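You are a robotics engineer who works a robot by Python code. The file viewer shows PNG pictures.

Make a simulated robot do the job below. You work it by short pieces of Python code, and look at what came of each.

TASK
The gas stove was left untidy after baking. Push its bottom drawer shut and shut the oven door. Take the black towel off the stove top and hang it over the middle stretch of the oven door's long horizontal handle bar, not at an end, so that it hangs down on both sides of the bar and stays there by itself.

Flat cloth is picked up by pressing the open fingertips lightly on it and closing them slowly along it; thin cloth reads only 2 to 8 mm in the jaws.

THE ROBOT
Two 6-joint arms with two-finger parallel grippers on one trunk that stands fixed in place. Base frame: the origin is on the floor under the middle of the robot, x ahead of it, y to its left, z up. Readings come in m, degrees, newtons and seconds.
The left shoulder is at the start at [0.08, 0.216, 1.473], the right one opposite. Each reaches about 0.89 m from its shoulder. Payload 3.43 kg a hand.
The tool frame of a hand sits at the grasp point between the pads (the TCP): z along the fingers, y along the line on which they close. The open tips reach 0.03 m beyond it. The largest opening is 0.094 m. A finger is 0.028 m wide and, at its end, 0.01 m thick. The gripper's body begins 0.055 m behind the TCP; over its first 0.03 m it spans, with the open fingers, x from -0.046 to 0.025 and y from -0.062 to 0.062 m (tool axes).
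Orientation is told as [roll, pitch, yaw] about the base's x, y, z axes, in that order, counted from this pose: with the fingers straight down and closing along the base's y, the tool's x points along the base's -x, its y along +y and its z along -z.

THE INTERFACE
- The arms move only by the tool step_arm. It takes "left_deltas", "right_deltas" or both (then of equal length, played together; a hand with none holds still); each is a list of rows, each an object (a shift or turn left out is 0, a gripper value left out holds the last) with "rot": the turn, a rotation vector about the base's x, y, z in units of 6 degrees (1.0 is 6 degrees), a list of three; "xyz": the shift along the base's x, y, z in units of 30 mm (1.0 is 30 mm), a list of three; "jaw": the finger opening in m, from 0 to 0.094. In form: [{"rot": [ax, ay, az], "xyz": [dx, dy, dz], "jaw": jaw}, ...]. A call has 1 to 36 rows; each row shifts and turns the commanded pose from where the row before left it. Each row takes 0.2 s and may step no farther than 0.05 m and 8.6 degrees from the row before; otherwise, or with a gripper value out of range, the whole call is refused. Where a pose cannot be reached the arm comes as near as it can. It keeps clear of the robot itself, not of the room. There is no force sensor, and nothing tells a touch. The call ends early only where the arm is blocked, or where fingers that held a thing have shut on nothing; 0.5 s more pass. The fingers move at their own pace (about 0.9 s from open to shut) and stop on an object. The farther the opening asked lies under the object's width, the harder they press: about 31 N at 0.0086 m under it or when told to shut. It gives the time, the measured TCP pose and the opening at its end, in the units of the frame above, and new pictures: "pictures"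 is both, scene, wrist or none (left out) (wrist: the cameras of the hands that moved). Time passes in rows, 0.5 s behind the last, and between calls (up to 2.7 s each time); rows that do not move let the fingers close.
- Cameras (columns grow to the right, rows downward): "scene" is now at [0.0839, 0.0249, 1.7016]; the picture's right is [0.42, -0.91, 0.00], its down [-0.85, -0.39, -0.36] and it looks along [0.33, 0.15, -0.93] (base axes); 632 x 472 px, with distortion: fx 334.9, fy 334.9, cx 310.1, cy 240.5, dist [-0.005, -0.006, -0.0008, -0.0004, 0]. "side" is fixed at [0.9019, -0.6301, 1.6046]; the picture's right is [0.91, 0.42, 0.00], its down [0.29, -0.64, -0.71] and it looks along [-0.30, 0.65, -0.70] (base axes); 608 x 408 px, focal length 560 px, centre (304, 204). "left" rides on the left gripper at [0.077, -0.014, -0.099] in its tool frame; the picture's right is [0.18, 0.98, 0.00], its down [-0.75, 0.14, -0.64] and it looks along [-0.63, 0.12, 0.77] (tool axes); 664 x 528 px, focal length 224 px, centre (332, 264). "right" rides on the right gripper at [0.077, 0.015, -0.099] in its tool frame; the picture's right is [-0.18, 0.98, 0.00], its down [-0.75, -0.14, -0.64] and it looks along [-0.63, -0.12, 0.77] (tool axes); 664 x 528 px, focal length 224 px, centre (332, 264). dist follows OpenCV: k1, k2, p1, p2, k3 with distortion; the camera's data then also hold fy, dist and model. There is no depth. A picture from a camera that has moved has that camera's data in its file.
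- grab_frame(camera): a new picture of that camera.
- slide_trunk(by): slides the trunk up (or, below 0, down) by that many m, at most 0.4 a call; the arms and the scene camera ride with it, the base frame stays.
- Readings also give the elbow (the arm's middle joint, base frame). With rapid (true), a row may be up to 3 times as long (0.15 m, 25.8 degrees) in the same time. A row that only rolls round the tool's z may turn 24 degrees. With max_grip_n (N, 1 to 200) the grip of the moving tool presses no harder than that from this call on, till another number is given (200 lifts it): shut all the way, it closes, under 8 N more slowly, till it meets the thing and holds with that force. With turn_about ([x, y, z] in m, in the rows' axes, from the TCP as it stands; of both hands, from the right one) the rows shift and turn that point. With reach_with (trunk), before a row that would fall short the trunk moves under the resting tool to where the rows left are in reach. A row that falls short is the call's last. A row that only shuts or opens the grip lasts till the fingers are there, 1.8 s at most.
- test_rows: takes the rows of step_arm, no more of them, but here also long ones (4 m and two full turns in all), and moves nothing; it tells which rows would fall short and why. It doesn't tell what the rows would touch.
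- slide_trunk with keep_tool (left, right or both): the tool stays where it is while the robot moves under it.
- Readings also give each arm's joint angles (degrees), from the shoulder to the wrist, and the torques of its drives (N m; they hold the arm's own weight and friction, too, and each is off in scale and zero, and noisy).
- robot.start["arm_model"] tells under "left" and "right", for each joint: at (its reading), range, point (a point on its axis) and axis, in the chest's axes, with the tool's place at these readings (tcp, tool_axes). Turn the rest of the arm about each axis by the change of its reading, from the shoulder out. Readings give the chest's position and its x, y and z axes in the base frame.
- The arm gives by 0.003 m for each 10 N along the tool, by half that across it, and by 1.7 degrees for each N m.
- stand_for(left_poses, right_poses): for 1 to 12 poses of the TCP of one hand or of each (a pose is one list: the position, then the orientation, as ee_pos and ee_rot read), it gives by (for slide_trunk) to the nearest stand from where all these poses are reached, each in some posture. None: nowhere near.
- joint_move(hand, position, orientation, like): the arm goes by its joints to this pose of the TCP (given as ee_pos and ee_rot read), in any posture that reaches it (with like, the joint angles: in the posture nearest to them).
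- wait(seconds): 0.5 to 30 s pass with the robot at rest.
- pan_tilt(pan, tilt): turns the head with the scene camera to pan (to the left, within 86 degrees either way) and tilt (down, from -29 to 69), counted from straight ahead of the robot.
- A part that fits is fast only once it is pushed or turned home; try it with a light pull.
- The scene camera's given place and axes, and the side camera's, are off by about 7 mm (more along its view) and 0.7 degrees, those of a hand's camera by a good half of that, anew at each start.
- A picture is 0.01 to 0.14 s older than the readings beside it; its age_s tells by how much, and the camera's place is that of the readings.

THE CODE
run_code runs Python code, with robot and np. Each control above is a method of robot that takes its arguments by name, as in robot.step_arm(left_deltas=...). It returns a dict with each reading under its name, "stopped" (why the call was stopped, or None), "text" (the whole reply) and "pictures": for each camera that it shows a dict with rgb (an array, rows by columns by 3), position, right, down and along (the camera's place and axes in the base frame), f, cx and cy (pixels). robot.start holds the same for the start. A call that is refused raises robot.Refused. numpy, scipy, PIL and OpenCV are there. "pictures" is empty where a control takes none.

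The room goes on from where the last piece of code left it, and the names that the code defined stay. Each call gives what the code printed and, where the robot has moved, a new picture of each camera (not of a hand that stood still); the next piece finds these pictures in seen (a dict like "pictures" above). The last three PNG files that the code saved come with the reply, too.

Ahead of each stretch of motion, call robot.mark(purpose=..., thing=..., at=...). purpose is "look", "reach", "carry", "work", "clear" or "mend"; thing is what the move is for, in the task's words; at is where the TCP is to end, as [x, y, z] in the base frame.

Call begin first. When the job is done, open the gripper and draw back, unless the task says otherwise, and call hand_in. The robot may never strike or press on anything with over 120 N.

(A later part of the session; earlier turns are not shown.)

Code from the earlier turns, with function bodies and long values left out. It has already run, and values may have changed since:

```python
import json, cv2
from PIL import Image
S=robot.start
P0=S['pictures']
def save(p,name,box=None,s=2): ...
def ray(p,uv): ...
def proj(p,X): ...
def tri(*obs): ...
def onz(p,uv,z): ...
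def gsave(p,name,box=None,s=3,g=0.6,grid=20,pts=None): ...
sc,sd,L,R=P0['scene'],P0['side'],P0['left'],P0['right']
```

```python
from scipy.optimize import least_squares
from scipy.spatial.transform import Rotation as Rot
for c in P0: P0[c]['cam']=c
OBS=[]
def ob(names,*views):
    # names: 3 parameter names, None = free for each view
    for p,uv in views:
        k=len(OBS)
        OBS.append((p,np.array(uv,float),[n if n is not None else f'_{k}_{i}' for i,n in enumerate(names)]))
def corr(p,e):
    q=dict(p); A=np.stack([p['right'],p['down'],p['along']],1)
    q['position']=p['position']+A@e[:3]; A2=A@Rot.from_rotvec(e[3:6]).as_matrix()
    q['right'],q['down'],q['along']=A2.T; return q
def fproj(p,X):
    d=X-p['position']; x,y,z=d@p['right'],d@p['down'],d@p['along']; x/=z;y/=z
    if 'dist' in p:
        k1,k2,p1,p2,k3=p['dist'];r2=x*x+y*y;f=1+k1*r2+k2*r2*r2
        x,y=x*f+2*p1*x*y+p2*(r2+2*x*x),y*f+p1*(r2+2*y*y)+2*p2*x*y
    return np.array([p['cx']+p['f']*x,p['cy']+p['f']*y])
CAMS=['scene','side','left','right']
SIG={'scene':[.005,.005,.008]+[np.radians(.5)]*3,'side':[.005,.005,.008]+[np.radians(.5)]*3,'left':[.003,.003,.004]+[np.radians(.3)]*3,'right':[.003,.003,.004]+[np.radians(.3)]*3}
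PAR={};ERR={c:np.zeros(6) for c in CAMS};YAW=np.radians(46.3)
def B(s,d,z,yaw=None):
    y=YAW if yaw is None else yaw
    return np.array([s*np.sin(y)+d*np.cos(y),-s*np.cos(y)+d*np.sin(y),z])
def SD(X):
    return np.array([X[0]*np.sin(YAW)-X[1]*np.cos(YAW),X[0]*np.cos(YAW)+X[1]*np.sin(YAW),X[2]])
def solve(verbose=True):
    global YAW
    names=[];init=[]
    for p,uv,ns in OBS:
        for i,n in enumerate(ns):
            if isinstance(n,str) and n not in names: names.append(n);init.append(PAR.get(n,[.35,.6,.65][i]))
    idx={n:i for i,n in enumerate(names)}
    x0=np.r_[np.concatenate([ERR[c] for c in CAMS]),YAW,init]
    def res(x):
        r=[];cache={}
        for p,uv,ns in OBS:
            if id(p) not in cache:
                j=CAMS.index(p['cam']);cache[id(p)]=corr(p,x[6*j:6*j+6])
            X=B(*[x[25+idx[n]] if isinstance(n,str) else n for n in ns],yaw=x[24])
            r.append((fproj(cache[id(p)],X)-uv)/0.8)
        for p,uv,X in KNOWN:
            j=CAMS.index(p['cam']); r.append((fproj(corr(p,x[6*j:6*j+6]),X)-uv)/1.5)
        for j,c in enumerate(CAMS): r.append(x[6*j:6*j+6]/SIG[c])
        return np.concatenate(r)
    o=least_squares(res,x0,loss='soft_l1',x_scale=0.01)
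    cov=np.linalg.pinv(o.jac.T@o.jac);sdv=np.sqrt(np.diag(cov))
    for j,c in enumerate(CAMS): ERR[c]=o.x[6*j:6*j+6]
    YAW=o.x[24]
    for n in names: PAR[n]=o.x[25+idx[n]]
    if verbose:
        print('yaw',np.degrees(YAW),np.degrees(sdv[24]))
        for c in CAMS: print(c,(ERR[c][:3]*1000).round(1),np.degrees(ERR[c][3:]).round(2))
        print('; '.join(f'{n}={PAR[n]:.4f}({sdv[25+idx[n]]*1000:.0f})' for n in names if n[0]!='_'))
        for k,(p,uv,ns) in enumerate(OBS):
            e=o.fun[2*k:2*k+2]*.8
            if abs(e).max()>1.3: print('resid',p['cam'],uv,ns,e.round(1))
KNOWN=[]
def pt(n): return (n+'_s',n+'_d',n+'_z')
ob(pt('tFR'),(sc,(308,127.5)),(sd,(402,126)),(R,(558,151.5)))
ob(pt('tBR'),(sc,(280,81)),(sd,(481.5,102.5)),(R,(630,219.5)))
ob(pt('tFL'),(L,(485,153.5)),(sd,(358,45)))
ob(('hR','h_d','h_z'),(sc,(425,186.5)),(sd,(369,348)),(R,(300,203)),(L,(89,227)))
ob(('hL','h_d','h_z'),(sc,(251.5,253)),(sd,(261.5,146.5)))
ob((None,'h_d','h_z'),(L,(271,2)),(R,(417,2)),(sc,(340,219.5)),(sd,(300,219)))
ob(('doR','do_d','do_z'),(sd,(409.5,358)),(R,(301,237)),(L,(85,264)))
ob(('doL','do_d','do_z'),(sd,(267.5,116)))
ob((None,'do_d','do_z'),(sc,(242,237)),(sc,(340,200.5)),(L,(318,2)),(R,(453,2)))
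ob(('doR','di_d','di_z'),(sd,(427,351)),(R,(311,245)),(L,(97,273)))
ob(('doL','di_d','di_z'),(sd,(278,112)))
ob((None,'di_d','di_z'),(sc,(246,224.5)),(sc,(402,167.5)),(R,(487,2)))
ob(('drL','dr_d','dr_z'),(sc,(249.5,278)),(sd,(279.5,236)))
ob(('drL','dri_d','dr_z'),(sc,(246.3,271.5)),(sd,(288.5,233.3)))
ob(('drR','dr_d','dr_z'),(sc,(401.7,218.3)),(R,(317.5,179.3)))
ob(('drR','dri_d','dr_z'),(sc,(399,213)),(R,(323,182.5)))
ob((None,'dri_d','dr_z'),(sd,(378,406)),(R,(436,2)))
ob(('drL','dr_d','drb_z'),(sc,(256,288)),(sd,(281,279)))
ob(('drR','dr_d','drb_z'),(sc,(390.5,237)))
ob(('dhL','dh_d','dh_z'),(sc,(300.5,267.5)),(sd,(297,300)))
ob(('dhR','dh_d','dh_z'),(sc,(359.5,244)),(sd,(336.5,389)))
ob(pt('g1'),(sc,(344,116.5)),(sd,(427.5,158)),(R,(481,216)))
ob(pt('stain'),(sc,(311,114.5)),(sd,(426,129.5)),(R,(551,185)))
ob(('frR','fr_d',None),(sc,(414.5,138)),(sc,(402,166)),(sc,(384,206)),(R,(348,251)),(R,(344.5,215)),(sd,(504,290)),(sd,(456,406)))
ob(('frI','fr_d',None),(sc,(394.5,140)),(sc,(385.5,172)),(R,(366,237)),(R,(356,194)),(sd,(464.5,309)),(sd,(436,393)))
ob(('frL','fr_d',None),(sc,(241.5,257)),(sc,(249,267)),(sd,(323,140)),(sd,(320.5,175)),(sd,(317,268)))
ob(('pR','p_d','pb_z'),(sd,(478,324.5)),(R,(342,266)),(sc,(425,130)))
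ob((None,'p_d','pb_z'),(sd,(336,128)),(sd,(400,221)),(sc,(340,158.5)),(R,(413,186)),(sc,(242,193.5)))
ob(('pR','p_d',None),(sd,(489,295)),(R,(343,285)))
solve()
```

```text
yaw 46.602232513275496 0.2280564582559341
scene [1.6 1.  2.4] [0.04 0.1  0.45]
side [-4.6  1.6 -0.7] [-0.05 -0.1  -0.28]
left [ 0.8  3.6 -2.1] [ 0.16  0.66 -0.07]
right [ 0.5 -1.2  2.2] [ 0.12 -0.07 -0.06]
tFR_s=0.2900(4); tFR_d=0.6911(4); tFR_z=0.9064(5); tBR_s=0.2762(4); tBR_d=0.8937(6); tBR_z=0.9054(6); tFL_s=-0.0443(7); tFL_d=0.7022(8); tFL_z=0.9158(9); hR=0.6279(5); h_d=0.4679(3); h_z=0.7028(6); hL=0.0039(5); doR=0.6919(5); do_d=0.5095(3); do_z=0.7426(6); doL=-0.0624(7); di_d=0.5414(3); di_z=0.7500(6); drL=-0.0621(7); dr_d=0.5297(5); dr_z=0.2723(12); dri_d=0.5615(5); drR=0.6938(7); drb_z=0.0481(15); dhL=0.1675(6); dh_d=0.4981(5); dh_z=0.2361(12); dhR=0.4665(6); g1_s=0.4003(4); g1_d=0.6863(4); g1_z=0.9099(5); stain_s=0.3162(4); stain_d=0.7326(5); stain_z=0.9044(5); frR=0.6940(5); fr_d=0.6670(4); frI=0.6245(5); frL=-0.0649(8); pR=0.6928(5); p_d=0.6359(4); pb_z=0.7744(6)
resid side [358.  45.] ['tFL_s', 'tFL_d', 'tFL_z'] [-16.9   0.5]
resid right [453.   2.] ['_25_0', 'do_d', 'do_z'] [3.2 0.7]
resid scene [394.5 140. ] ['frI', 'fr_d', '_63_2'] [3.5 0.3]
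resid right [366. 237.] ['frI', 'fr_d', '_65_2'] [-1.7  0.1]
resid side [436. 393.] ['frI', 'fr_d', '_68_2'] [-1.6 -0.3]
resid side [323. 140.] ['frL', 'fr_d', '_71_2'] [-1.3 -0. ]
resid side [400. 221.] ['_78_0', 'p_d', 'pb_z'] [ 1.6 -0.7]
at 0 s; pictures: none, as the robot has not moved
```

```python
OBS[:]=[o for o in OBS if not (o[2][0]=='tFL_s')]
def C(p,cam=None): return corr(p,ERR[cam or p['cam']])
for z in (0,0.1,0.15,0.2,0.25):
    print(z,[onz(C(sd),uv,z)[:2].tolist() for uv in [(78,290),(199,301),(118,369),(107,246),(25,304),(214,275),(170,243),(212,325)]])
AM=S['arm_model'];R0=np.diag([-1.,1,-1])
def RPY(r,p,y): return Rot.from_euler('xyz',[r,p,y],degrees=True).as_matrix()@R0
def toRPY(Rm): return Rot.from_matrix(Rm@R0).as_euler('xyz',degrees=True)
def fk(h,q,cz):
    m=AM[h];Rm=np.eye(3);t=np.zeros(3);pts=[]
    for i in range(7):
        p=np.array(m['point'][i]);a=np.array(m['axis'][i]);pts.append(Rm@p+t+[0,0,cz])
        if i==2: continue
        Ri=Rot.from_rotvec(a/np.linalg.norm(a)*np.radians(q[i]-m['at'][i])).as_matrix()
        t=t+Rm@(p-Ri@p);Rm=Rm@Ri
    return Rm@np.array(m['tcp'])+t+[0,0,cz],Rm@np.array(m['tool_axes']).T,pts
def ik(h,X,Rm,cz,q0):
    I=[0,1,3,4,5,6];rg=np.array(AM[h]['range'])[I]
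    def f(x):
        q=np.zeros(7);q[I]=x;p,Rr,_=fk(h,q,cz)
        return np.r_[(p-X)*1000,np.degrees(Rot.from_matrix(Rr@Rm.T).as_rotvec())*3]
    o=least_squares(f,np.clip(np.array(q0,float)[I],rg[:,0]+.01,rg[:,1]-.01),bounds=(rg[:,0],rg[:,1]))
    q=np.zeros(7);q[I]=o.x;return q,np.linalg.norm(o.fun)
def show(h,poses,cz,q):
    for X,Rm in poses:
        q,e=ik(h,X,Rm,cz,q);_,_,pts=fk(h,q,cz)
        cam=X+Rm@np.array([.077,0,-.099])
        print(SD(X).round(3),q.round(0),round(e,1),'elbow',pts[3].round(2),SD(pts[3]).round(2),'wrist',pts[5].round(2),'cam',cam.round(2))
    return q
np.set_printoptions(suppress=True,linewidth=200)
Y=np.degrees(YAW)
for yaw in (25,46):
  show('left',[(B(.11,d,.22),RPY(0,-50,yaw)) for d in (.4,.5,.61)],.873,[0,0,0,50,0,20,0])
show('left',[(B(.11,d,.24),RPY(0,-40,30)) for d in (.4,.5,.61)],.92,[0,0,0,50,0,-20,0])
show('right',[(B(.36,d,.71),RPY(0,-85,Y)) for d in (.39,.47,.55)],.873,S['right_joint angles'])
```

```text
0 [[-0.3265, 0.1116], [0.0848, 0.2532], [-0.0041, -0.0743], [-0.3677, 0.3191], [-0.4509, -0.0128], [0.0717, 0.3729], [-0.1609, 0.4333], [0.1771, 0.1892]]
0.1 [[-0.2501, 0.0651], [0.1355, 0.1979], [0.0522, -0.1092], [-0.2888, 0.2597], [-0.3668, -0.0515], [0.1233, 0.3101], [-0.0948, 0.3668], [0.2221, 0.1379]]
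0.15 [[-0.2119, 0.0419], [0.1609, 0.1703], [0.0803, -0.1266], [-0.2493, 0.23], [-0.3247, -0.0708], [0.149, 0.2788], [-0.0618, 0.3335], [0.2445, 0.1123]]
0.2 [[-0.1737, 0.0187], [0.1862, 0.1427], [0.1085, -0.1441], [-0.2098, 0.2003], [-0.2826, -0.0902], [0.1748, 0.2474], [-0.0288, 0.3003], [0.267, 0.0866]]
0.25 [[-0.1355, -0.0046], [0.2116, 0.115], [0.1366, -0.1615], [-0.1704, 0.1706], [-0.2406, -0.1095], [0.2006, 0.216], [0.0042, 0.267], [0.2895, 0.061]]
[0.11 0.4  0.22] [-27. -25.   0.  88. 121.  44. -91.] 0.0 elbow [-0.03  0.27  0.53] [-0.2   0.18  0.53] wrist [0.21 0.15 0.35] cam [0.24 0.16 0.22]
[0.11 0.5  0.22] [   2.  -17.    0.   83.  134.   25. -122.] 0.0 elbow [0.01 0.21 0.52] [-0.14  0.16  0.52] wrist [0.28 0.22 0.35] cam [0.31 0.23 0.22]
[0.11 0.61 0.22] [  17.   -4.    0.   71.  161.   18. -157.] 0.0 elbow [0.09 0.22 0.51] [-0.08  0.22  0.51] wrist [0.36 0.3  0.35] cam [0.39 0.31 0.22]
[0.11 0.4  0.22] [-34. -17.   0.  83. 125.  68. -76.] 0.0 elbow [0.02 0.26 0.52] [-0.16  0.2   0.52] wrist [0.25 0.1  0.35] cam [0.27 0.12 0.22]
[0.11 0.5  0.22] [-10. -12.   0.  79. 124.  50. -92.] 0.0 elbow [0.04 0.22 0.51] [-0.12  0.19  0.51] wrist [0.31 0.17 0.35] cam [0.34 0.2  0.22]
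[0.11 0.61 0.22] [   7.   -0.    0.   67.  127.   37. -105.] 0.0 elbow [0.11 0.22 0.51] [-0.07  0.24  0.51] wrist [0.39 0.25 0.35] cam [0.41 0.28 0.22]
[0.11 0.4  0.24] [-22. -21.   0.  85. -44. -47.  79.] 0.0 elbow [-0.01  0.25  0.57] [-0.18  0.18  0.57] wrist [0.24 0.15 0.4 ] cam [0.25 0.15 0.27]
[0.11 0.5  0.24] [  2. -13.   0.  79. -33. -34.  51.] 0.0 elbow [0.03 0.21 0.56] [-0.12  0.18  0.56] wrist [0.31 0.22 0.4 ] cam [0.32 0.23 0.27]
[0.11 0.61 0.24] [ 16.   1.   0.  66. -19. -29.  28.] 0.0 elbow [0.12 0.23 0.56] [-0.07  0.25  0.56] wrist [0.38 0.3  0.4 ] cam [0.39 0.31 0.27]
[0.36 0.39 0.71] [-18.   8.   0. 130.  34. -58. -22.] 0.0 elbow [ 0.16 -0.19  0.52] [ 0.25 -0.03  0.52] wrist [ 0.39 -0.11  0.73] cam [ 0.46 -0.04  0.64]
[0.36 0.47 0.71] [-24.  17.   0. 116.  29. -52. -21.] 0.0 elbow [ 0.21 -0.16  0.54] [0.26 0.03 0.54] wrist [ 0.44 -0.05  0.73] cam [0.51 0.02 0.64]
[0.36 0.55 0.71] [-28.  27.   0. 100.  27. -45. -21.] 0.0 elbow [ 0.25 -0.12  0.57] [0.27 0.08 0.57] wrist [0.5  0.   0.73] cam [0.57 0.08 0.64]
at 0 s; pictures: none, as the robot has not moved
```

```python
from scipy.spatial.transform import Slerp
from scipy.interpolate import CubicSpline, PchipInterpolator
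ST=S
def cur(h): return np.array(ST[h+'_ee_pos']),RPY(*ST[h+'_ee_rot'])
def path(start,wps,n=None,v=0.035,w=6.0,ease=True):
    Ps=np.array([start[0]]+[a for a,b in wps]);Rs=Rot.from_matrix([start[1]]+[b for a,b in wps])
    seg=[max(np.linalg.norm(Ps[i+1]-Ps[i])/v,np.degrees((Rs[i+1]*Rs[i].inv()).magnitude())/w,1e-3) for i in range(len(wps))]
    T=np.r_[0,np.cumsum(seg)]
    if n is None: n=int(np.ceil(T[-1]))+(2 if ease else 0)
    sp=np.ones(n)
    if ease and n>=5: sp[0]=sp[-1]=.35;sp[1]=sp[-2]=.7
    t=np.minimum(np.cumsum(sp)/sp.sum()*T[-1],T[-1])
    f=CubicSpline(T,Ps,bc_type='natural');g=Slerp(T,Rs)
    return [(f(x),g(x).as_matrix()) for x in t]
def rows(start,poses,jaw=None):
    out=[];p,Rm=start
    for i,(p2,R2) in enumerate(poses):
        r={'xyz':((p2-p)/.03).tolist(),'rot':(np.degrees(Rot.from_matrix(R2@Rm.T).as_rotvec())/6).tolist()}
        if jaw is not None:
            j=jaw.get(i) if isinstance(jaw,dict) else jaw
            if j is not None: r['jaw']=j
        out.append(r);p,Rm=p2,R2
    return out
def rep(r):
    global ST
    ST=r
    for c,p in r.get('pictures',{}).items(): p['cam']=c
    print('t',r['time_s'],'stopped',r['stopped'],'chest',r['chest position'])
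    for h in('left','right'): print(h,SD(r[h+'_ee_pos']).round(4),r[h+'_ee_rot'],r[h+'_opening'],r[h+'_joint angles'],r[h+'_joint torques'])
RL=RPY(0,-48,42);RR=RPY(0,-82,Y)
pl=path(cur('left'),[(B(.11,.405,.835),RL)],n=15)
pr=path(cur('right'),[(B(.36,.385,1.305),RR)],n=15)
show('left',pl,1.473,S['left_joint angles']);show('right',pr,1.473,S['right_joint angles'])
print(robot.test_rows(left_deltas=rows(cur('left'),pl,0.0),right_deltas=rows(cur('right'),pr,0.0))['text'])
```

```text
[0.088 0.626 1.035] [  23.   17.    0.   98.    0. -114.  -22.] 0.0 elbow [0.21 0.27 1.14] [-0.03  0.34  1.14] wrist [0.49 0.39 1.24] cam [0.42 0.39 1.13]
[0.09  0.614 1.024] [  23.   14.    0.  101.   -0. -110.  -19.] 0.0 elbow [0.19 0.26 1.13] [-0.04  0.32  1.13] wrist [0.47 0.38 1.23] cam [0.4  0.38 1.12]
[0.091 0.597 1.008] [  21.    9.    0.  104.   -0. -105.  -15.] 0.0 elbow [0.16 0.25 1.12] [-0.05  0.29  1.12] wrist [0.45 0.36 1.21] cam [0.39 0.36 1.1 ]
[0.093 0.579 0.993] [  20.    4.    0.  107.   -1. -100.  -11.] 0.0 elbow [0.14 0.24 1.11] [-0.06  0.27  1.11] wrist [0.43 0.34 1.19] cam [0.37 0.34 1.07]
[0.095 0.562 0.977] [ 17.  -1.   0. 109.  -3. -93.  -6.] 0.0 elbow [0.11 0.22 1.11] [-0.08  0.24  1.11] wrist [0.41 0.32 1.17] cam [0.36 0.32 1.05]
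[0.096 0.545 0.961] [ 15.  -6.   0. 111.  -4. -86.  -0.] 0.0 elbow [0.08 0.22 1.11] [-0.09  0.21  1.11] wrist [0.39 0.3  1.16] cam [0.35 0.3  1.03]
[0.098 0.527 0.946] [ 12. -10.   0. 111.  -7. -80.   6.] 0.0 elbow [0.05 0.21 1.11] [-0.11  0.19  1.11] wrist [0.37 0.28 1.13] cam [0.33 0.28 1.01]
[0.1  0.51 0.93] [  8. -14.   0. 111. -11. -73.  14.] 0.0 elbow [0.03 0.21 1.11] [-0.12  0.17  1.11] wrist [0.35 0.25 1.11] cam [0.32 0.25 0.99]
[0.101 0.493 0.914] [  4. -17.   0. 109. -16. -66.  24.] 0.0 elbow [0.01 0.21 1.12] [-0.14  0.16  1.12] wrist [0.33 0.23 1.09] cam [0.31 0.23 0.96]
[0.103 0.475 0.899] [ -2. -20.   0. 107. -22. -61.  36.] 0.0 elbow [-0.01  0.22  1.12] [-0.15  0.15  1.12] wrist [0.31 0.21 1.07] cam [0.3  0.21 0.94]
[0.105 0.458 0.883] [ -8. -21.   0. 104. -30. -58.  50.] 0.0 elbow [-0.02  0.23  1.12] [-0.17  0.15  1.12] wrist [0.29 0.19 1.05] cam [0.29 0.19 0.92]
[0.107 0.441 0.867] [-15. -22.   0. 100. -38. -58.  65.] 0.0 elbow [-0.02  0.24  1.12] [-0.18  0.16  1.12] wrist [0.28 0.16 1.02] cam [0.28 0.17 0.89]
[0.108 0.423 0.851] [-23. -22.   0.  95. -46. -59.  80.] 0.0 elbow [-0.01  0.25  1.12] [-0.18  0.18  1.12] wrist [0.26 0.14 1.  ] cam [0.27 0.16 0.87]
[0.109 0.411 0.84 ] [-28. -21.   0.  91. -51. -62.  90.] 0.0 elbow [-0.    0.26  1.12] [-0.18  0.19  1.12] wrist [0.25 0.12 0.98] cam [0.27 0.14 0.85]
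[0.11  0.405 0.835] [-31. -20.   0.  89. -52. -64.  95.] 0.0 elbow [0.   0.26 1.12] [-0.18  0.19  1.12] wrist [0.24 0.12 0.97] cam [0.27 0.13 0.84]
[0.451 0.447 1.13 ] [ -23.   46.    0.   67.    0. -110.   21.] 0.0 elbow [ 0.34 -0.11  1.25] [0.32 0.16 1.25] wrist [0.63 0.01 1.33] cam [0.55 0.01 1.23]
[0.446 0.444 1.139] [ -23.   43.    0.   74.    0. -110.   20.] 0.0 elbow [ 0.33 -0.11  1.23] [0.32 0.15 1.23] wrist [0.61 0.01 1.34] cam [0.54 0.01 1.23]
[0.439 0.439 1.153] [ -23.   39.    0.   84.    1. -109.   17.] 0.0 elbow [ 0.31 -0.12  1.21] [0.31 0.13 1.21] wrist [ 0.58 -0.    1.35] cam [ 0.53 -0.    1.23]
[0.432 0.434 1.167] [ -23.   35.    0.   92.    2. -108.   15.] 0.0 elbow [ 0.3  -0.12  1.2 ] [0.3  0.12 1.2 ] wrist [ 0.55 -0.01  1.36] cam [ 0.51 -0.01  1.24]
[0.425 0.429 1.18 ] [ -23.   32.    0.   99.    3. -105.   13.] 0.0 elbow [ 0.28 -0.13  1.18] [0.29 0.1  1.18] wrist [ 0.53 -0.02  1.36] cam [ 0.5  -0.01  1.24]
[0.417 0.424 1.194] [ -23.   28.    0.  106.    4. -102.   10.] 0.0 elbow [ 0.27 -0.13  1.17] [0.29 0.09 1.17] wrist [ 0.5  -0.03  1.37] cam [ 0.48 -0.02  1.24]
[0.41  0.419 1.208] [-23.  25.   0. 111.   6. -99.   8.] 0.0 elbow [ 0.25 -0.14  1.16] [0.28 0.07 1.16] wrist [ 0.48 -0.05  1.37] cam [ 0.47 -0.03  1.24]
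[0.403 0.414 1.222] [-23.  23.   0. 116.   8. -94.   5.] 0.0 elbow [ 0.24 -0.15  1.15] [0.28 0.06 1.15] wrist [ 0.46 -0.06  1.37] cam [ 0.47 -0.03  1.24]
[0.396 0.41  1.235] [-22.  20.   0. 120.  11. -90.   2.] 0.0 elbow [ 0.22 -0.16  1.14] [0.27 0.04 1.14] wrist [ 0.44 -0.07  1.36] cam [ 0.46 -0.04  1.24]
[0.389 0.405 1.249] [-22.  17.   0. 124.  14. -85.  -1.] 0.0 elbow [ 0.21 -0.16  1.14] [0.27 0.03 1.14] wrist [ 0.42 -0.08  1.36] cam [ 0.46 -0.04  1.24]
[0.382 0.4   1.263] [-21.  14.   0. 127.  17. -79.  -5.] 0.0 elbow [ 0.2  -0.17  1.13] [0.26 0.01 1.13] wrist [ 0.41 -0.09  1.35] cam [ 0.45 -0.04  1.24]
[0.375 0.395 1.277] [-20.  12.   0. 129.  21. -73.  -9.] 0.0 elbow [ 0.18 -0.18  1.13] [ 0.26 -0.    1.13] wrist [ 0.4  -0.1   1.35] cam [ 0.45 -0.05  1.24]
[0.367 0.39  1.291] [-19.  10.   0. 130.  26. -68. -15.] 0.0 elbow [ 0.17 -0.18  1.12] [ 0.25 -0.02  1.12] wrist [ 0.39 -0.11  1.34] cam [ 0.45 -0.05  1.24]
[0.362 0.387 1.3  ] [-18.   8.   0. 131.  30. -64. -19.] 0.0 elbow [ 0.16 -0.19  1.12] [ 0.25 -0.02  1.12] wrist [ 0.39 -0.11  1.34] cam [ 0.45 -0.05  1.24]
[0.36  0.385 1.305] [-18.   8.   0. 131.  32. -62. -21.] 0.0 elbow [ 0.16 -0.19  1.12] [ 0.25 -0.03  1.12] wrist [ 0.39 -0.12  1.33] cam [ 0.45 -0.05  1.24]
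every row is in reach
at 0 s; pictures: scene, side
```

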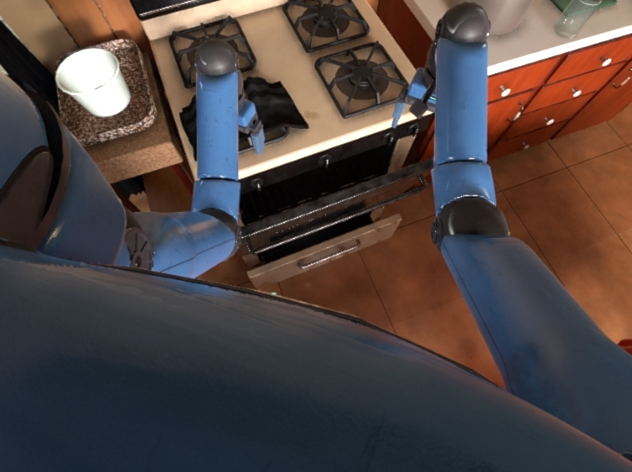

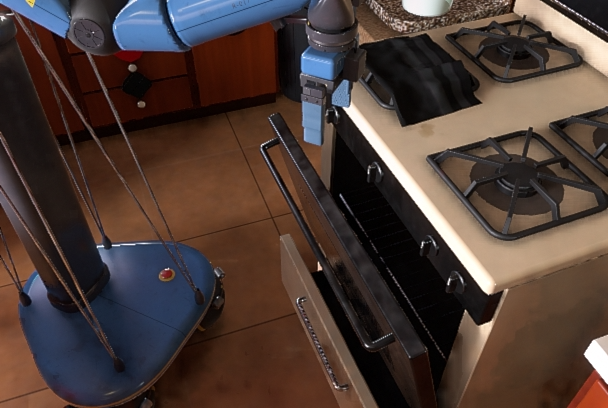

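```python
robot.mark(purpose='reach',thing='bottom drawer',at=B(.11,.49,.235).tolist())
r=robot.step_arm(left_deltas=rows(cur('left'),pl,0.0),right_deltas=rows(cur('right'),pr,0.0),pictures='both');rep(r)
P1=r['pictures'];print(P1.keys())
```

```text
t 3.4 stopped None chest [-0.0, -0.0007, 1.473]
left [0.1104 0.4046 0.8346] [0.2, -48.3, 41.6] 0.0001 [-31.1, -20.2, 0.0, 88.9, -52.9, -63.6, 95.6] [-0.11, 1.85, -0.04, 6.52, -0.77, 0.14, -0.01]
right [0.3611 0.3851 1.305 ] [1.4, -82.0, 45.2] 0.0002 [-18.0, 7.9, 0.0, 131.0, 32.3, -62.2, -20.6] [1.6, 12.32, 0.26, 7.77, 0.13, 1.29, 0.19]
dict_keys(['scene', 'right', 'left'])
at 3 s; pictures: scene, right, left, side
```

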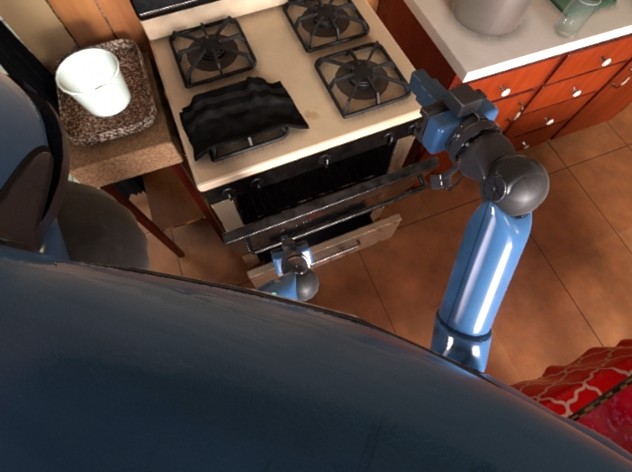

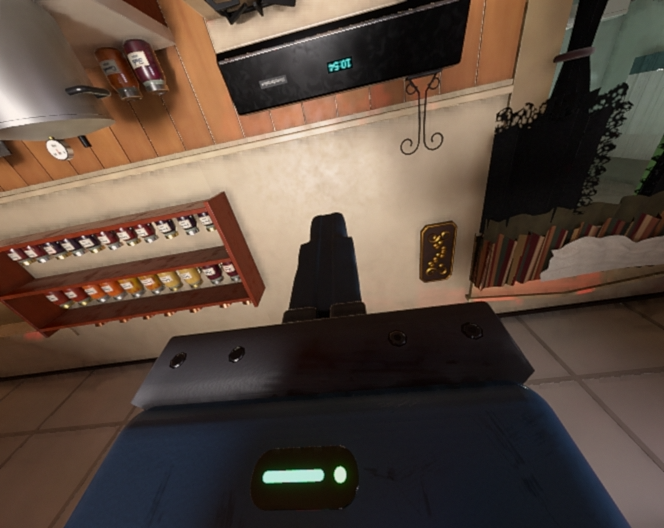

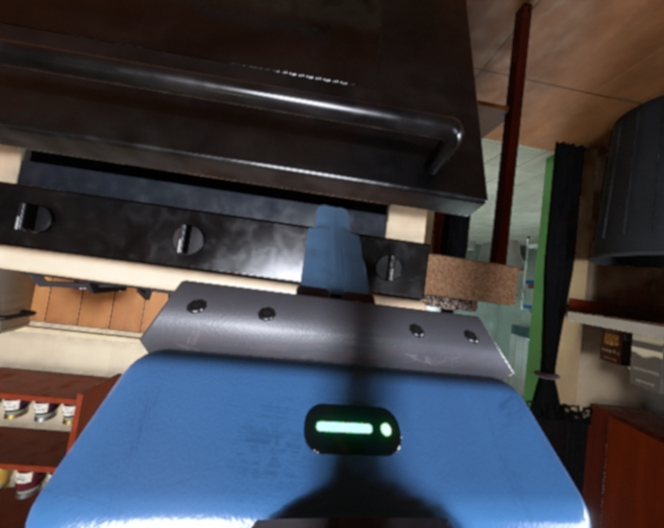

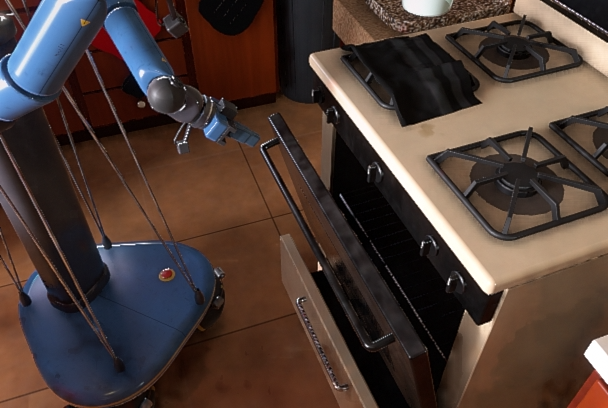

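```python
P1=dict(seen)
for c in P1:P1[c]['cam']=c
p=PAR
mp=[B(p['hL'],p['h_d'],p['h_z']),B(p['doL'],p['do_d'],p['do_z']),B(p['doL'],p['di_d'],p['di_z']),B(p['doR'],p['do_d'],p['do_z']),B(p['doR'],p['di_d'],p['di_z']),B(p['doL'],p['p_d'],p['pb_z']),B(.2,p['h_d'],p['h_z'])]
for h in('left','right'):
    X,Rm=cur(h);mp+=[X+Rm@[0,0,.03]]
gsave(C(P1['left']),'l.png',(0,0,540,320),2.8,0.55,20,mp)
gsave(C(P1['scene']),'s.png',(160,50,460,310),4.5,0.55,20,mp)
gsave(C(P1['side']),'d.png',(140,10,500,190),4.2,0.55,20,mp)
```

```text
at 3 s; pictures: l.png, s.png, d.png
```

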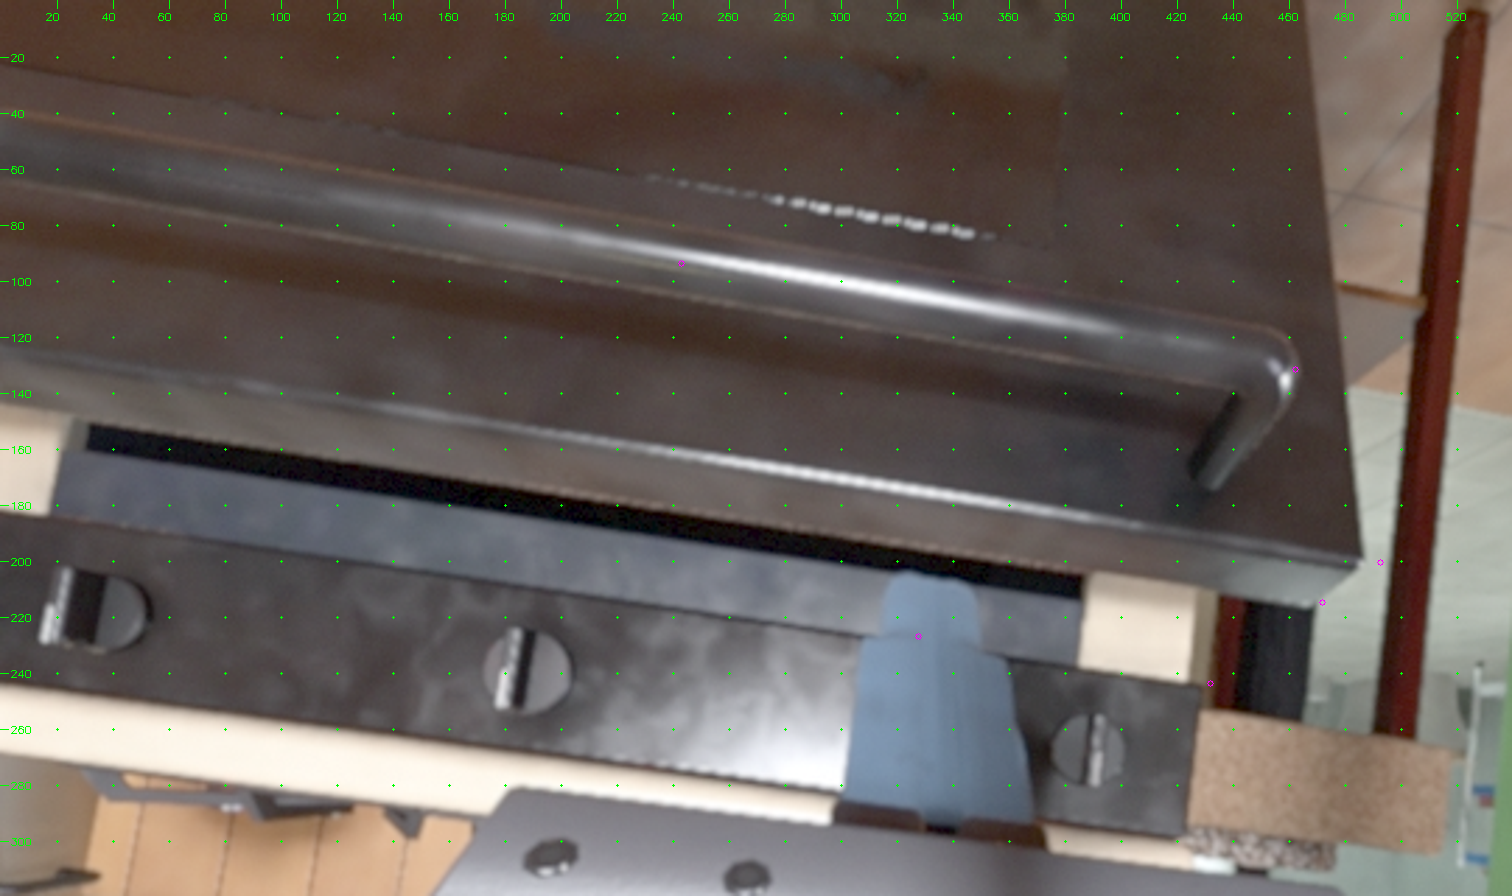

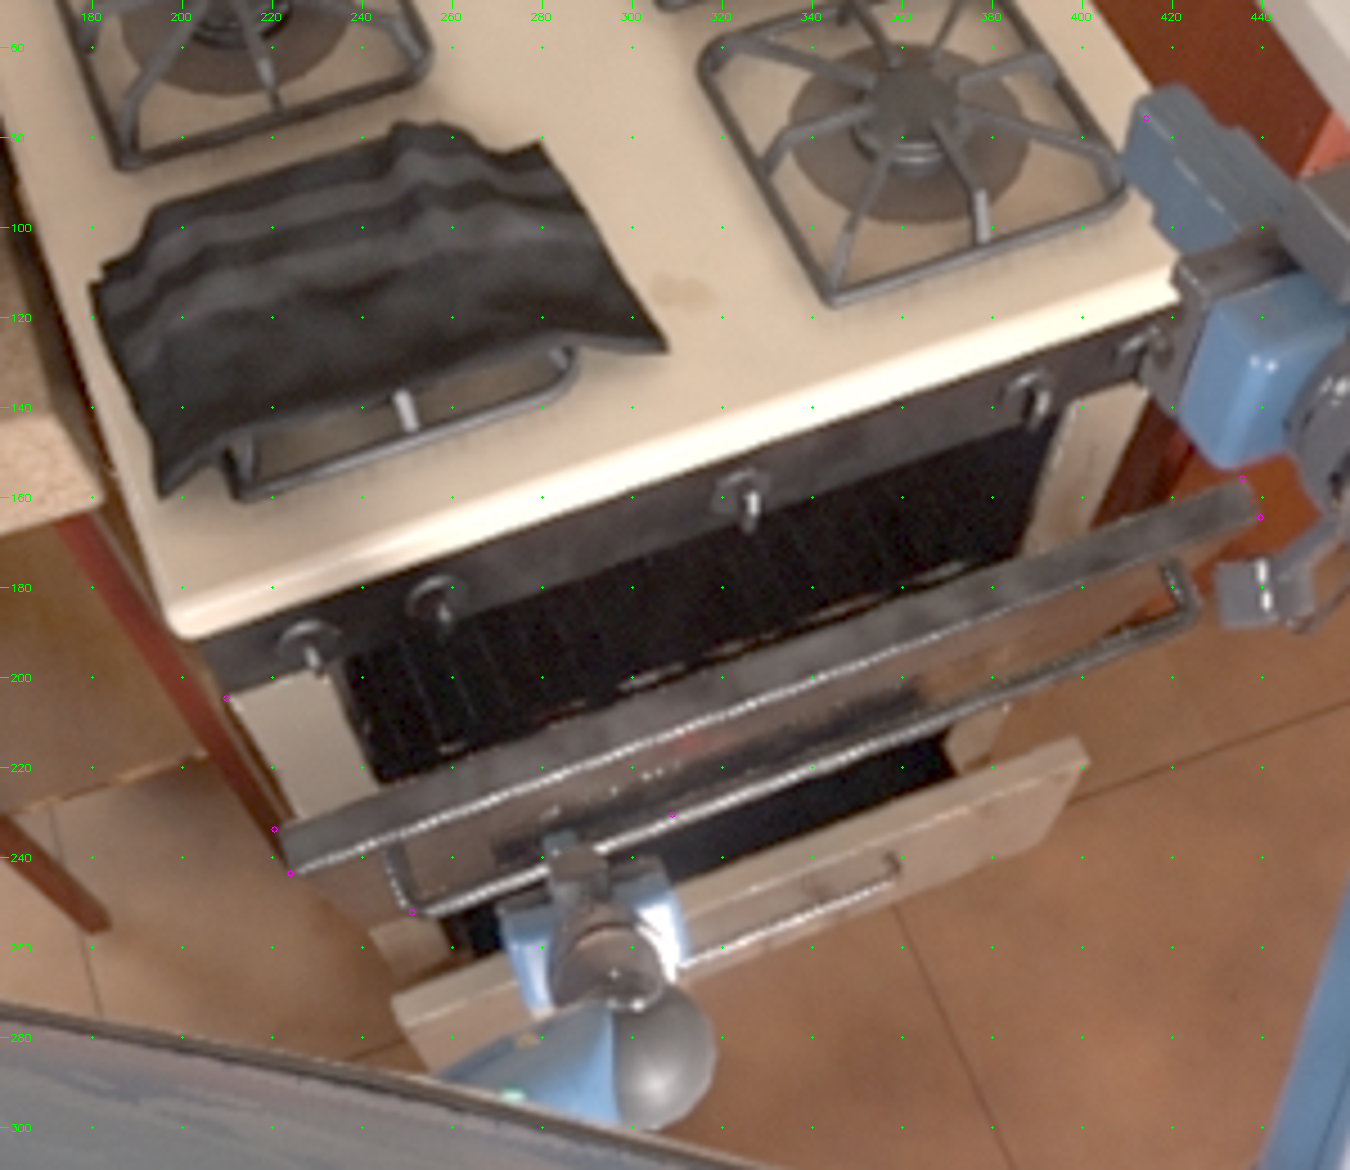

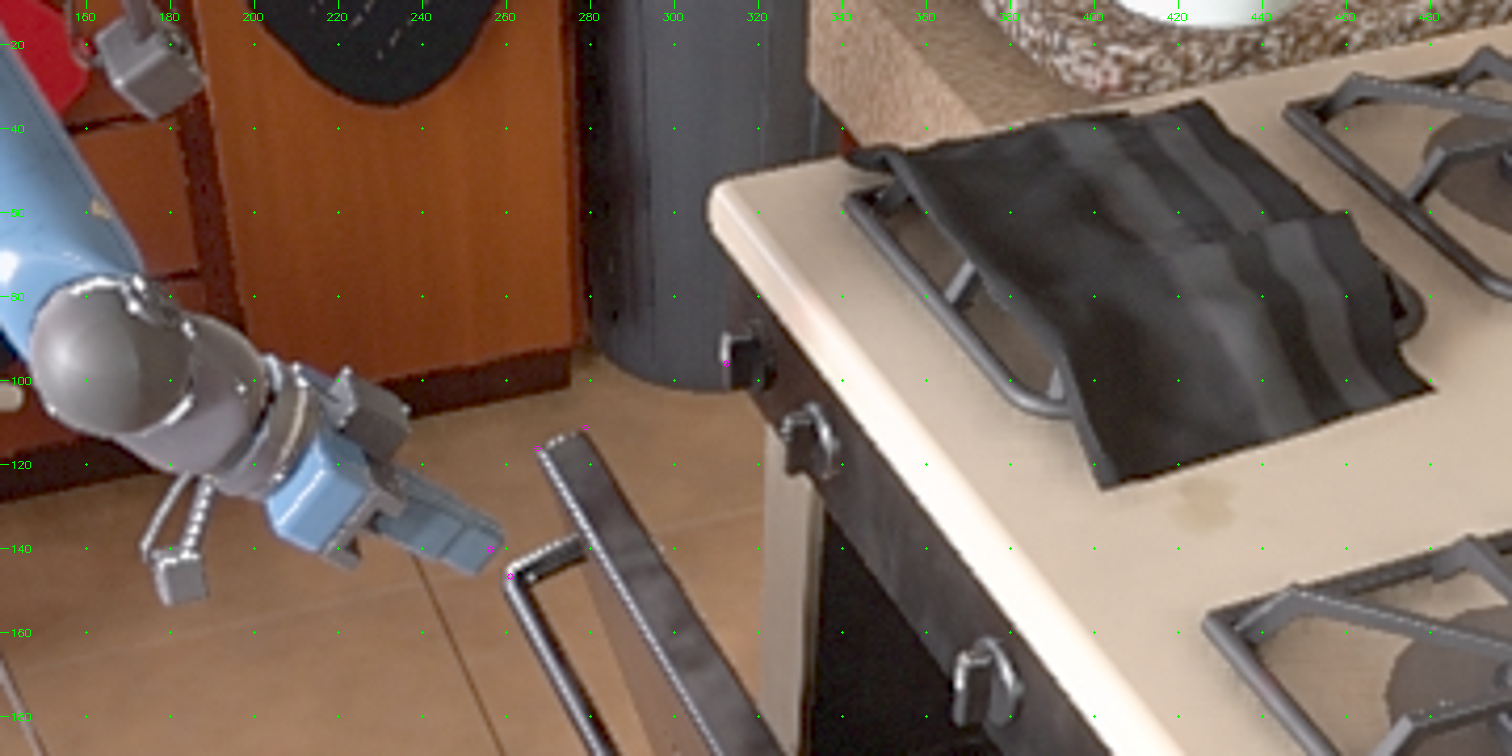

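```python
L1,sc1,sd1=P1['left'],P1['scene'],P1['side']
ob(('doL','do_d','do_z'),(L1,(486,200)),(sc1,(224.5,243.5)))
ob(('doL','di_d','di_z'),(L1,(467,217)),(sc1,(221.5,233.5)))
ob(('doR','do_d','do_z'),(sc1,(439,164)))
ob(('doR','di_d','di_z'),(sc1,(435,155.8)))
ob((None,'h_d','h_z'),(L1,(20,53.5)),(L1,(200,85.5)),(L1,(400,121)))
ob((None,'do_d','do_z'),(L1,(200,156)),(L1,(40,130)))
ob((None,'di_d','di_z'),(L1,(200,176)),(L1,(20,148)))
ob(('pL','p_d','pb_z'),(L1,(428,244.5)),(sc1,(210,204)))
ob((None,'p_d','pb_z'),(L1,(10,183)),(L1,(240,217)))
ob((None,'p_d','pt_z'),(L1,(20,246)),(L1,(240,274.5)),(L1,(400,295.5)))
ob(('frL','fr_d',None),(L1,(426,215)),(L1,(424,240)),(sc1,(212,207)),(sc1,(225.5,231)))
ob(pt('tFL'),(L,(485,153.5)),(sd1,(341,46.5)),(sc1,(195.5,160)))
ob(('k3_s','kb_d','k_z'),(L1,(37,218)),(sc1,(324,159)))
ob(('k2_s','kb_d','k_z'),(L1,(188.5,239)),(sc1,(256,182.5)))
ob(('k3_s','kf_d','kt_z'),(L1,(16,229)),(sc1,(327,159.5)),(sd1,(369,166)),(R,(470,121)))
ob(('k3_s','kf_d','kl_z'),(L1,(23,203)),(sd1,(368.5,182)))
for h,pp,uv in(('left',sd1,(256,140.5)),):
    X,Rm=cur(h);KNOWN.append((pp,np.array(uv),X+Rm@[0,0,.03]))
solve()
r=robot.slide_trunk(by=-0.4);rep(r)
if not r['stopped']:
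    r=robot.slide_trunk(by=-0.2);rep(r)
```

```text
yaw 46.09865224333254 0.21398119189600642
scene [7.2 1.2 5.2] [0.23 0.12 0.98]
side [-8.9  7.7  1.3] [0.04 0.27 0.03]
left [5.1 0.1 6.1] [-0.   -0.11 -0.2 ]
right [-3.2  2.   8.8] [ 0.09 -0.24  0.29]
tFR_s=0.2942(4); tFR_d=0.6926(4); tFR_z=0.9068(4); tBR_s=0.2798(4); tBR_d=0.8944(5); tBR_z=0.9056(4); hR=0.6286(4); h_d=0.4723(3); h_z=0.7021(3); hL=0.0069(6); doR=0.6918(4); do_d=0.5138(3); do_z=0.7426(3); doL=-0.0570(6); di_d=0.5447(3); di_z=0.7525(3); drL=-0.0597(7); dr_d=0.5342(5); dr_z=0.2735(9); dri_d=0.5658(5); drR=0.6953(5); drb_z=0.0506(11); dhL=0.1699(6); dh_d=0.5022(5); dh_z=0.2387(9); dhR=0.4678(5); g1_s=0.4035(4); g1_d=0.6879(4); g1_z=0.9104(4); stain_s=0.3200(4); stain_d=0.7338(4); stain_z=0.9048(4); frR=0.6944(4); fr_d=0.6701(4); frI=0.6253(4); frL=-0.0635(6); pR=0.6935(4); p_d=0.6386(4); pb_z=0.7754(3); pL=-0.0580(6); pt_z=0.8642(3); tFL_s=-0.0475(6); tFL_d=0.7041(4); tFL_z=0.9091(6); k3_s=0.4375(5); kb_d=0.5566(4); k_z=0.8261(3); k2_s=0.2664(4); kf_d=0.5427(4); kt_z=0.8426(3); kl_z=0.8135(3)
resid right [300. 203.] ['hR', 'h_d', 'h_z'] [-0.2 -1.3]
resid right [453.   2.] ['_25_0', 'do_d', 'do_z'] [3.7 0.7]
resid side [427. 351.] ['doR', 'di_d', 'di_z'] [-0.2 -1.9]
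resid left [ 97. 273.] ['doR', 'di_d', 'di_z'] [-1.4  1.9]
resid scene [256. 288.] ['drL', 'dr_d', 'drb_z'] [0.4 1.4]
resid scene [414.5 138. ] ['frR', 'fr_d', '_56_2'] [-1.3 -0.3]
resid right [348. 251.] ['frR', 'fr_d', '_59_2'] [ 1.3 -0.1]
resid scene [394.5 140. ] ['frI', 'fr_d', '_63_2'] [3.  0.3]
resid right [366. 237.] ['frI', 'fr_d', '_65_2'] [-1.6  0.1]
resid side [436. 393.] ['frI', 'fr_d', '_68_2'] [-1.5 -0.3]
resid side [323. 140.] ['frL', 'fr_d', '_71_2'] [-1.6 -0. ]
resid side [400. 221.] ['_78_0', 'p_d', 'pb_z'] [ 1.9 -0.7]
resid left [400. 121.] ['_90_0', 'h_d', 'h_z'] [ 0.1 -1.4]
resid left [ 20. 246.] ['_99_0', 'p_d', 'pt_z'] [ 0.1 -1.6]
resid side [341.   46.5] ['tFL_s', 'tFL_d', 'tFL_z'] [-1.4 -0.1]
resid scene [195.5 160. ] ['tFL_s', 'tFL_d', 'tFL_z'] [-1.8  1.5]
resid scene [324. 159.] ['k3_s', 'kb_d', 'k_z'] [44.9  5.2]
resid scene [256.  182.5] ['k2_s', 'kb_d', 'k_z'] [61.4  0. ]
resid left [ 16. 229.] ['k3_s', 'kf_d', 'kt_z'] [2.1 0.8]
resid scene [327.  159.5] ['k3_s', 'kf_d', 'kt_z'] [44.8  5.1]
resid side [369. 166.] ['k3_s', 'kf_d', 'kt_z'] [-4.4 47.3]
resid right [470. 121.] ['k3_s', 'kf_d', 'kt_z'] [-85.1  46.2]
resid side [368.5 182. ] ['k3_s', 'kf_d', 'kl_z'] [-5.1 41.9]
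t 8.8 stopped None chest [0.0005, -0.0001, 1.0725]
left [0.107  0.4069 0.4343] [0.2, -48.2, 41.6] 0.0001 [-31.0, -20.3, 0.0, 89.1, -52.7, -63.6, 95.3] [-0.72, 1.6, 0.16, 5.81, -0.88, 0.11, 0.09]
right [0.3584 0.3896 0.9059] [1.7, -82.0, 44.8] 0.0002 [-18.0, 7.9, 0.0, 131.0, 32.4, -62.2, -20.6] [0.73, 9.36, 0.19, 8.33, 0.04, 1.37, 0.26]
t 11.0 stopped None chest [-0.0004, 0.0001, 0.9421]
left [0.1062 0.4065 0.3035] [0.2, -48.2, 41.6] 0.0001 [-31.1, -20.3, 0.0, 89.1, -52.7, -63.7, 95.3] [-0.59, 1.71, 0.04, 5.86, -0.94, 0.13, 0.08]
right [0.3572 0.3877 0.7749] [1.6, -82.1, 44.8] 0.0002 [-18.0, 7.8, 0.0, 131.0, 32.4, -62.1, -20.6] [0.98, 10.46, -0.06, 7.74, 0.2, 1.34, 0.26]
at 11 s; pictures: scene, right, left, side
```

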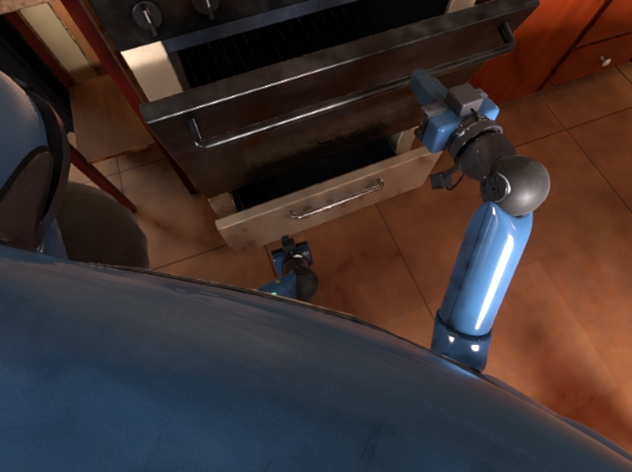

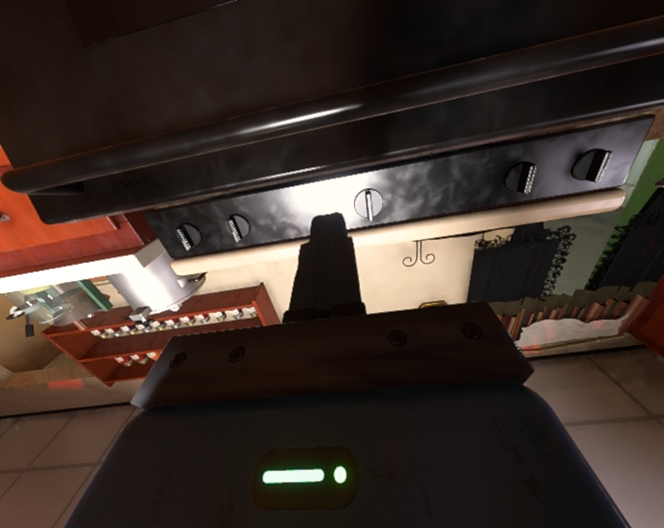

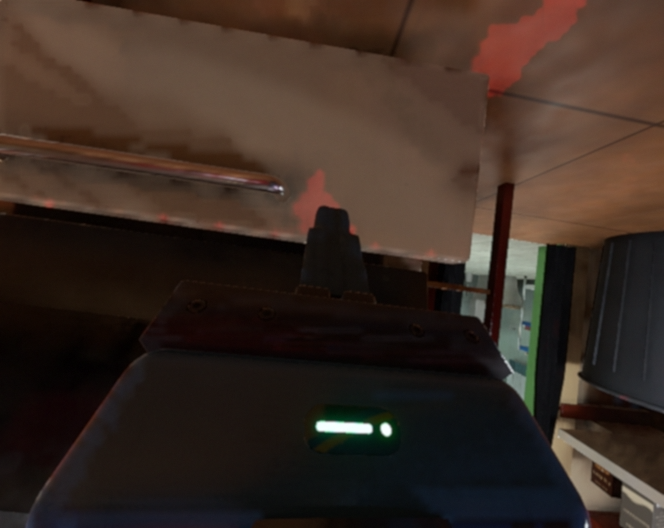

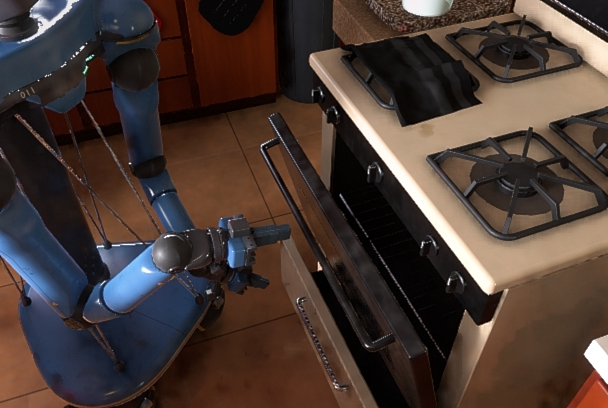

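```python
print(r['text'])
OBS[:]=[o for o in OBS if not (o[2][0] in('k3_s','k2_s'))]
cnt=[1000]
def ob(names,*views):
    for p,uv in views:
        cnt[0]+=1
        OBS.append((p,np.array(uv,float),[n if n is not None else f'_{cnt[0]}_{i}' for i,n in enumerate(names)]))
ob(('k3_s','kb_d','k_z'),(L1,(188.5,239)),(sc1,(324,159)))
ob(('k4_s','kb_d','k_z'),(L1,(37,218)),(sc1,(388,136.5)))
ob(('k3_s','kf_d','kt_z'),(L1,(179,253)),(sc1,(327,159.5)),(sd1,(369,166)),(R,(470,121)))
ob(('k3_s','kf_d','kl_z'),(L1,(183,224)),(sd1,(368.5,182)))
solve()
def snap():
    P=dict(seen)
    for c in P:P[c]['cam']=c
    return P
P2=snap()
def mpts():
    p=PAR;o=[]
    for a,b,c in [('hL','h_d','h_z'),('hR','h_d','h_z'),('doL','do_d','do_z'),('doR','do_d','do_z'),('doL','di_d','di_z'),('doR','di_d','di_z'),('pL','p_d','pb_z'),('pR','p_d','pb_z'),('drL','dr_d','dr_z'),('drR','dr_d','dr_z'),('drL','dri_d','dr_z'),('drL','dr_d','drb_z'),('drR','dr_d','drb_z'),('dhL','dh_d','dh_z'),('dhR','dh_d','dh_z'),('k3_s','kb_d','k_z'),('frL','fr_d','dr_z'),('frL','fr_d','drb_z')]:
        o.append(B(p[a],p[b],p[c]))
    return o
gsave(C(P2['left']),'l.png',(0,0,540,320),2.8,0.55,20,mpts())
gsave(C(P2['scene']),'s.png',(110,0,550,290),3.4,0.55,20,mpts())
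gsave(C(P2['right']),'r.png',(0,0,664,320),2.3,0.55,20,mpts())
```

```text
time_s: 11.0
left_ee_pos: [0.3584, 0.2193, 0.3035]
left_ee_rot: [0.2, -48.2, 41.6]
left_opening: 0.0001
left_joint angles: [-31.1, -20.3, 0.0, 89.1, -52.7, -63.7, 95.3]
left_joint torques: [-0.59, 1.71, 0.04, 5.86, -0.94, 0.13, 0.08]
left_elbow: [0.0014, 0.2648, 0.5914]
left hand out of reach, approached as far as the arm can: row 1 (row 1: the arm would meet the robot's body; short by 0.069 m and 0.0 degrees)
right_ee_pos: [0.5262, 0.0317, 0.7749]
right_ee_rot: [1.6, -82.1, 44.8]
right_opening: 0.0002
right_joint angles: [-18.0, 7.8, 0.0, 131.0, 32.4, -62.1, -20.6]
right_joint torques: [0.98, 10.46, -0.06, 7.74, 0.2, 1.34, 0.26]
right_elbow: [0.1595, -0.1865, 0.5884]
trunk travel left (down, up): [-0.274, 0.566]
chest position: [-0.0004, 0.0001, 0.9421]
chest axes: [[1.0, 0.0, 0.0], [0.0, 1.0, 0.0], [0.0, 0.0, 1.0]]
head pan, tilt: [24.9, 68.8]
yaw 46.61118020346447 0.1919788950973024
scene [1.8 0.4 2.9] [0.15 0.08 0.48]
side [-5.2  0.  -1.5] [-0.06  0.02 -0.35]
left [ 1.2  2.9 -2.1] [-0.13  0.79 -0.01]
right [2.4 0.6 1.9] [ 0.1  -0.04  0.  ]
tFR_s=0.2904(3); tFR_d=0.6928(3); tFR_z=0.9088(3); tBR_s=0.2767(3); tBR_d=0.8951(4); tBR_z=0.9080(3); hR=0.6279(3); h_d=0.4702(2); h_z=0.7014(3); hL=0.0035(4); doR=0.6909(3); do_d=0.5120(2); do_z=0.7433(2); doL=-0.0587(4); di_d=0.5437(2); di_z=0.7533(2); drL=-0.0612(5); dr_d=0.5330(3); dr_z=0.2738(7); dri_d=0.5647(3); drR=0.6940(5); drb_z=0.0498(10); dhL=0.1683(5); dh_d=0.5013(4); dh_z=0.2376(8); dhR=0.4672(4); g1_s=0.4005(3); g1_d=0.6879(3); g1_z=0.9123(4); stain_s=0.3166(3); stain_d=0.7341(3); stain_z=0.9068(3); frR=0.6942(4); fr_d=0.6699(3); frI=0.6244(4); frL=-0.0650(4); pR=0.6927(3); p_d=0.6380(2); pb_z=0.7769(2); pL=-0.0591(4); pt_z=0.8678(2); tFL_s=-0.0451(4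); tFL_d=0.7038(3); tFL_z=0.9143(4); k3_s=0.3170(3); kb_d=0.6285(3); k_z=0.8239(2); k4_s=0.5371(3); kf_d=0.6086(2); kt_z=0.8463(2); kl_z=0.8043(3)
resid right [453.   2.] ['_25_0', 'do_d', 'do_z'] [2.8 0.7]
resid side [427. 351.] ['doR', 'di_d', 'di_z'] [-0.3 -1.9]
resid left [ 97. 273.] ['doR', 'di_d', 'di_z'] [-0.2  1.5]
resid side [278. 112.] ['doL', 'di_d', 'di_z'] [ 1.3 -0.6]
resid scene [256. 288.] ['drL', 'dr_d', 'drb_z'] [0.4 1.4]
resid right [348. 251.] ['frR', 'fr_d', '_59_2'] [ 1.3 -0.1]
resid side [504. 290.] ['frR', 'fr_d', '_61_2'] [1.7 0.3]
resid scene [394.5 140. ] ['frI', 'fr_d', '_63_2'] [3.2 0.3]
resid right [366. 237.] ['frI', 'fr_d', '_65_2'] [-1.6  0.1]
resid side [436. 393.] ['frI', 'fr_d', '_68_2'] [-1.8 -0.3]
resid side [400. 221.] ['_78_0', 'p_d', 'pb_z'] [ 1.8 -0.7]
resid right [470. 121.] ['k3_s', 'kf_d', 'kt_z'] [5.3 1.4]
resid side [368.5 182. ] ['k3_s', 'kf_d', 'kl_z'] [-1.4 -0.6]
at 11 s; pictures: l.png, s.png, r.png
```

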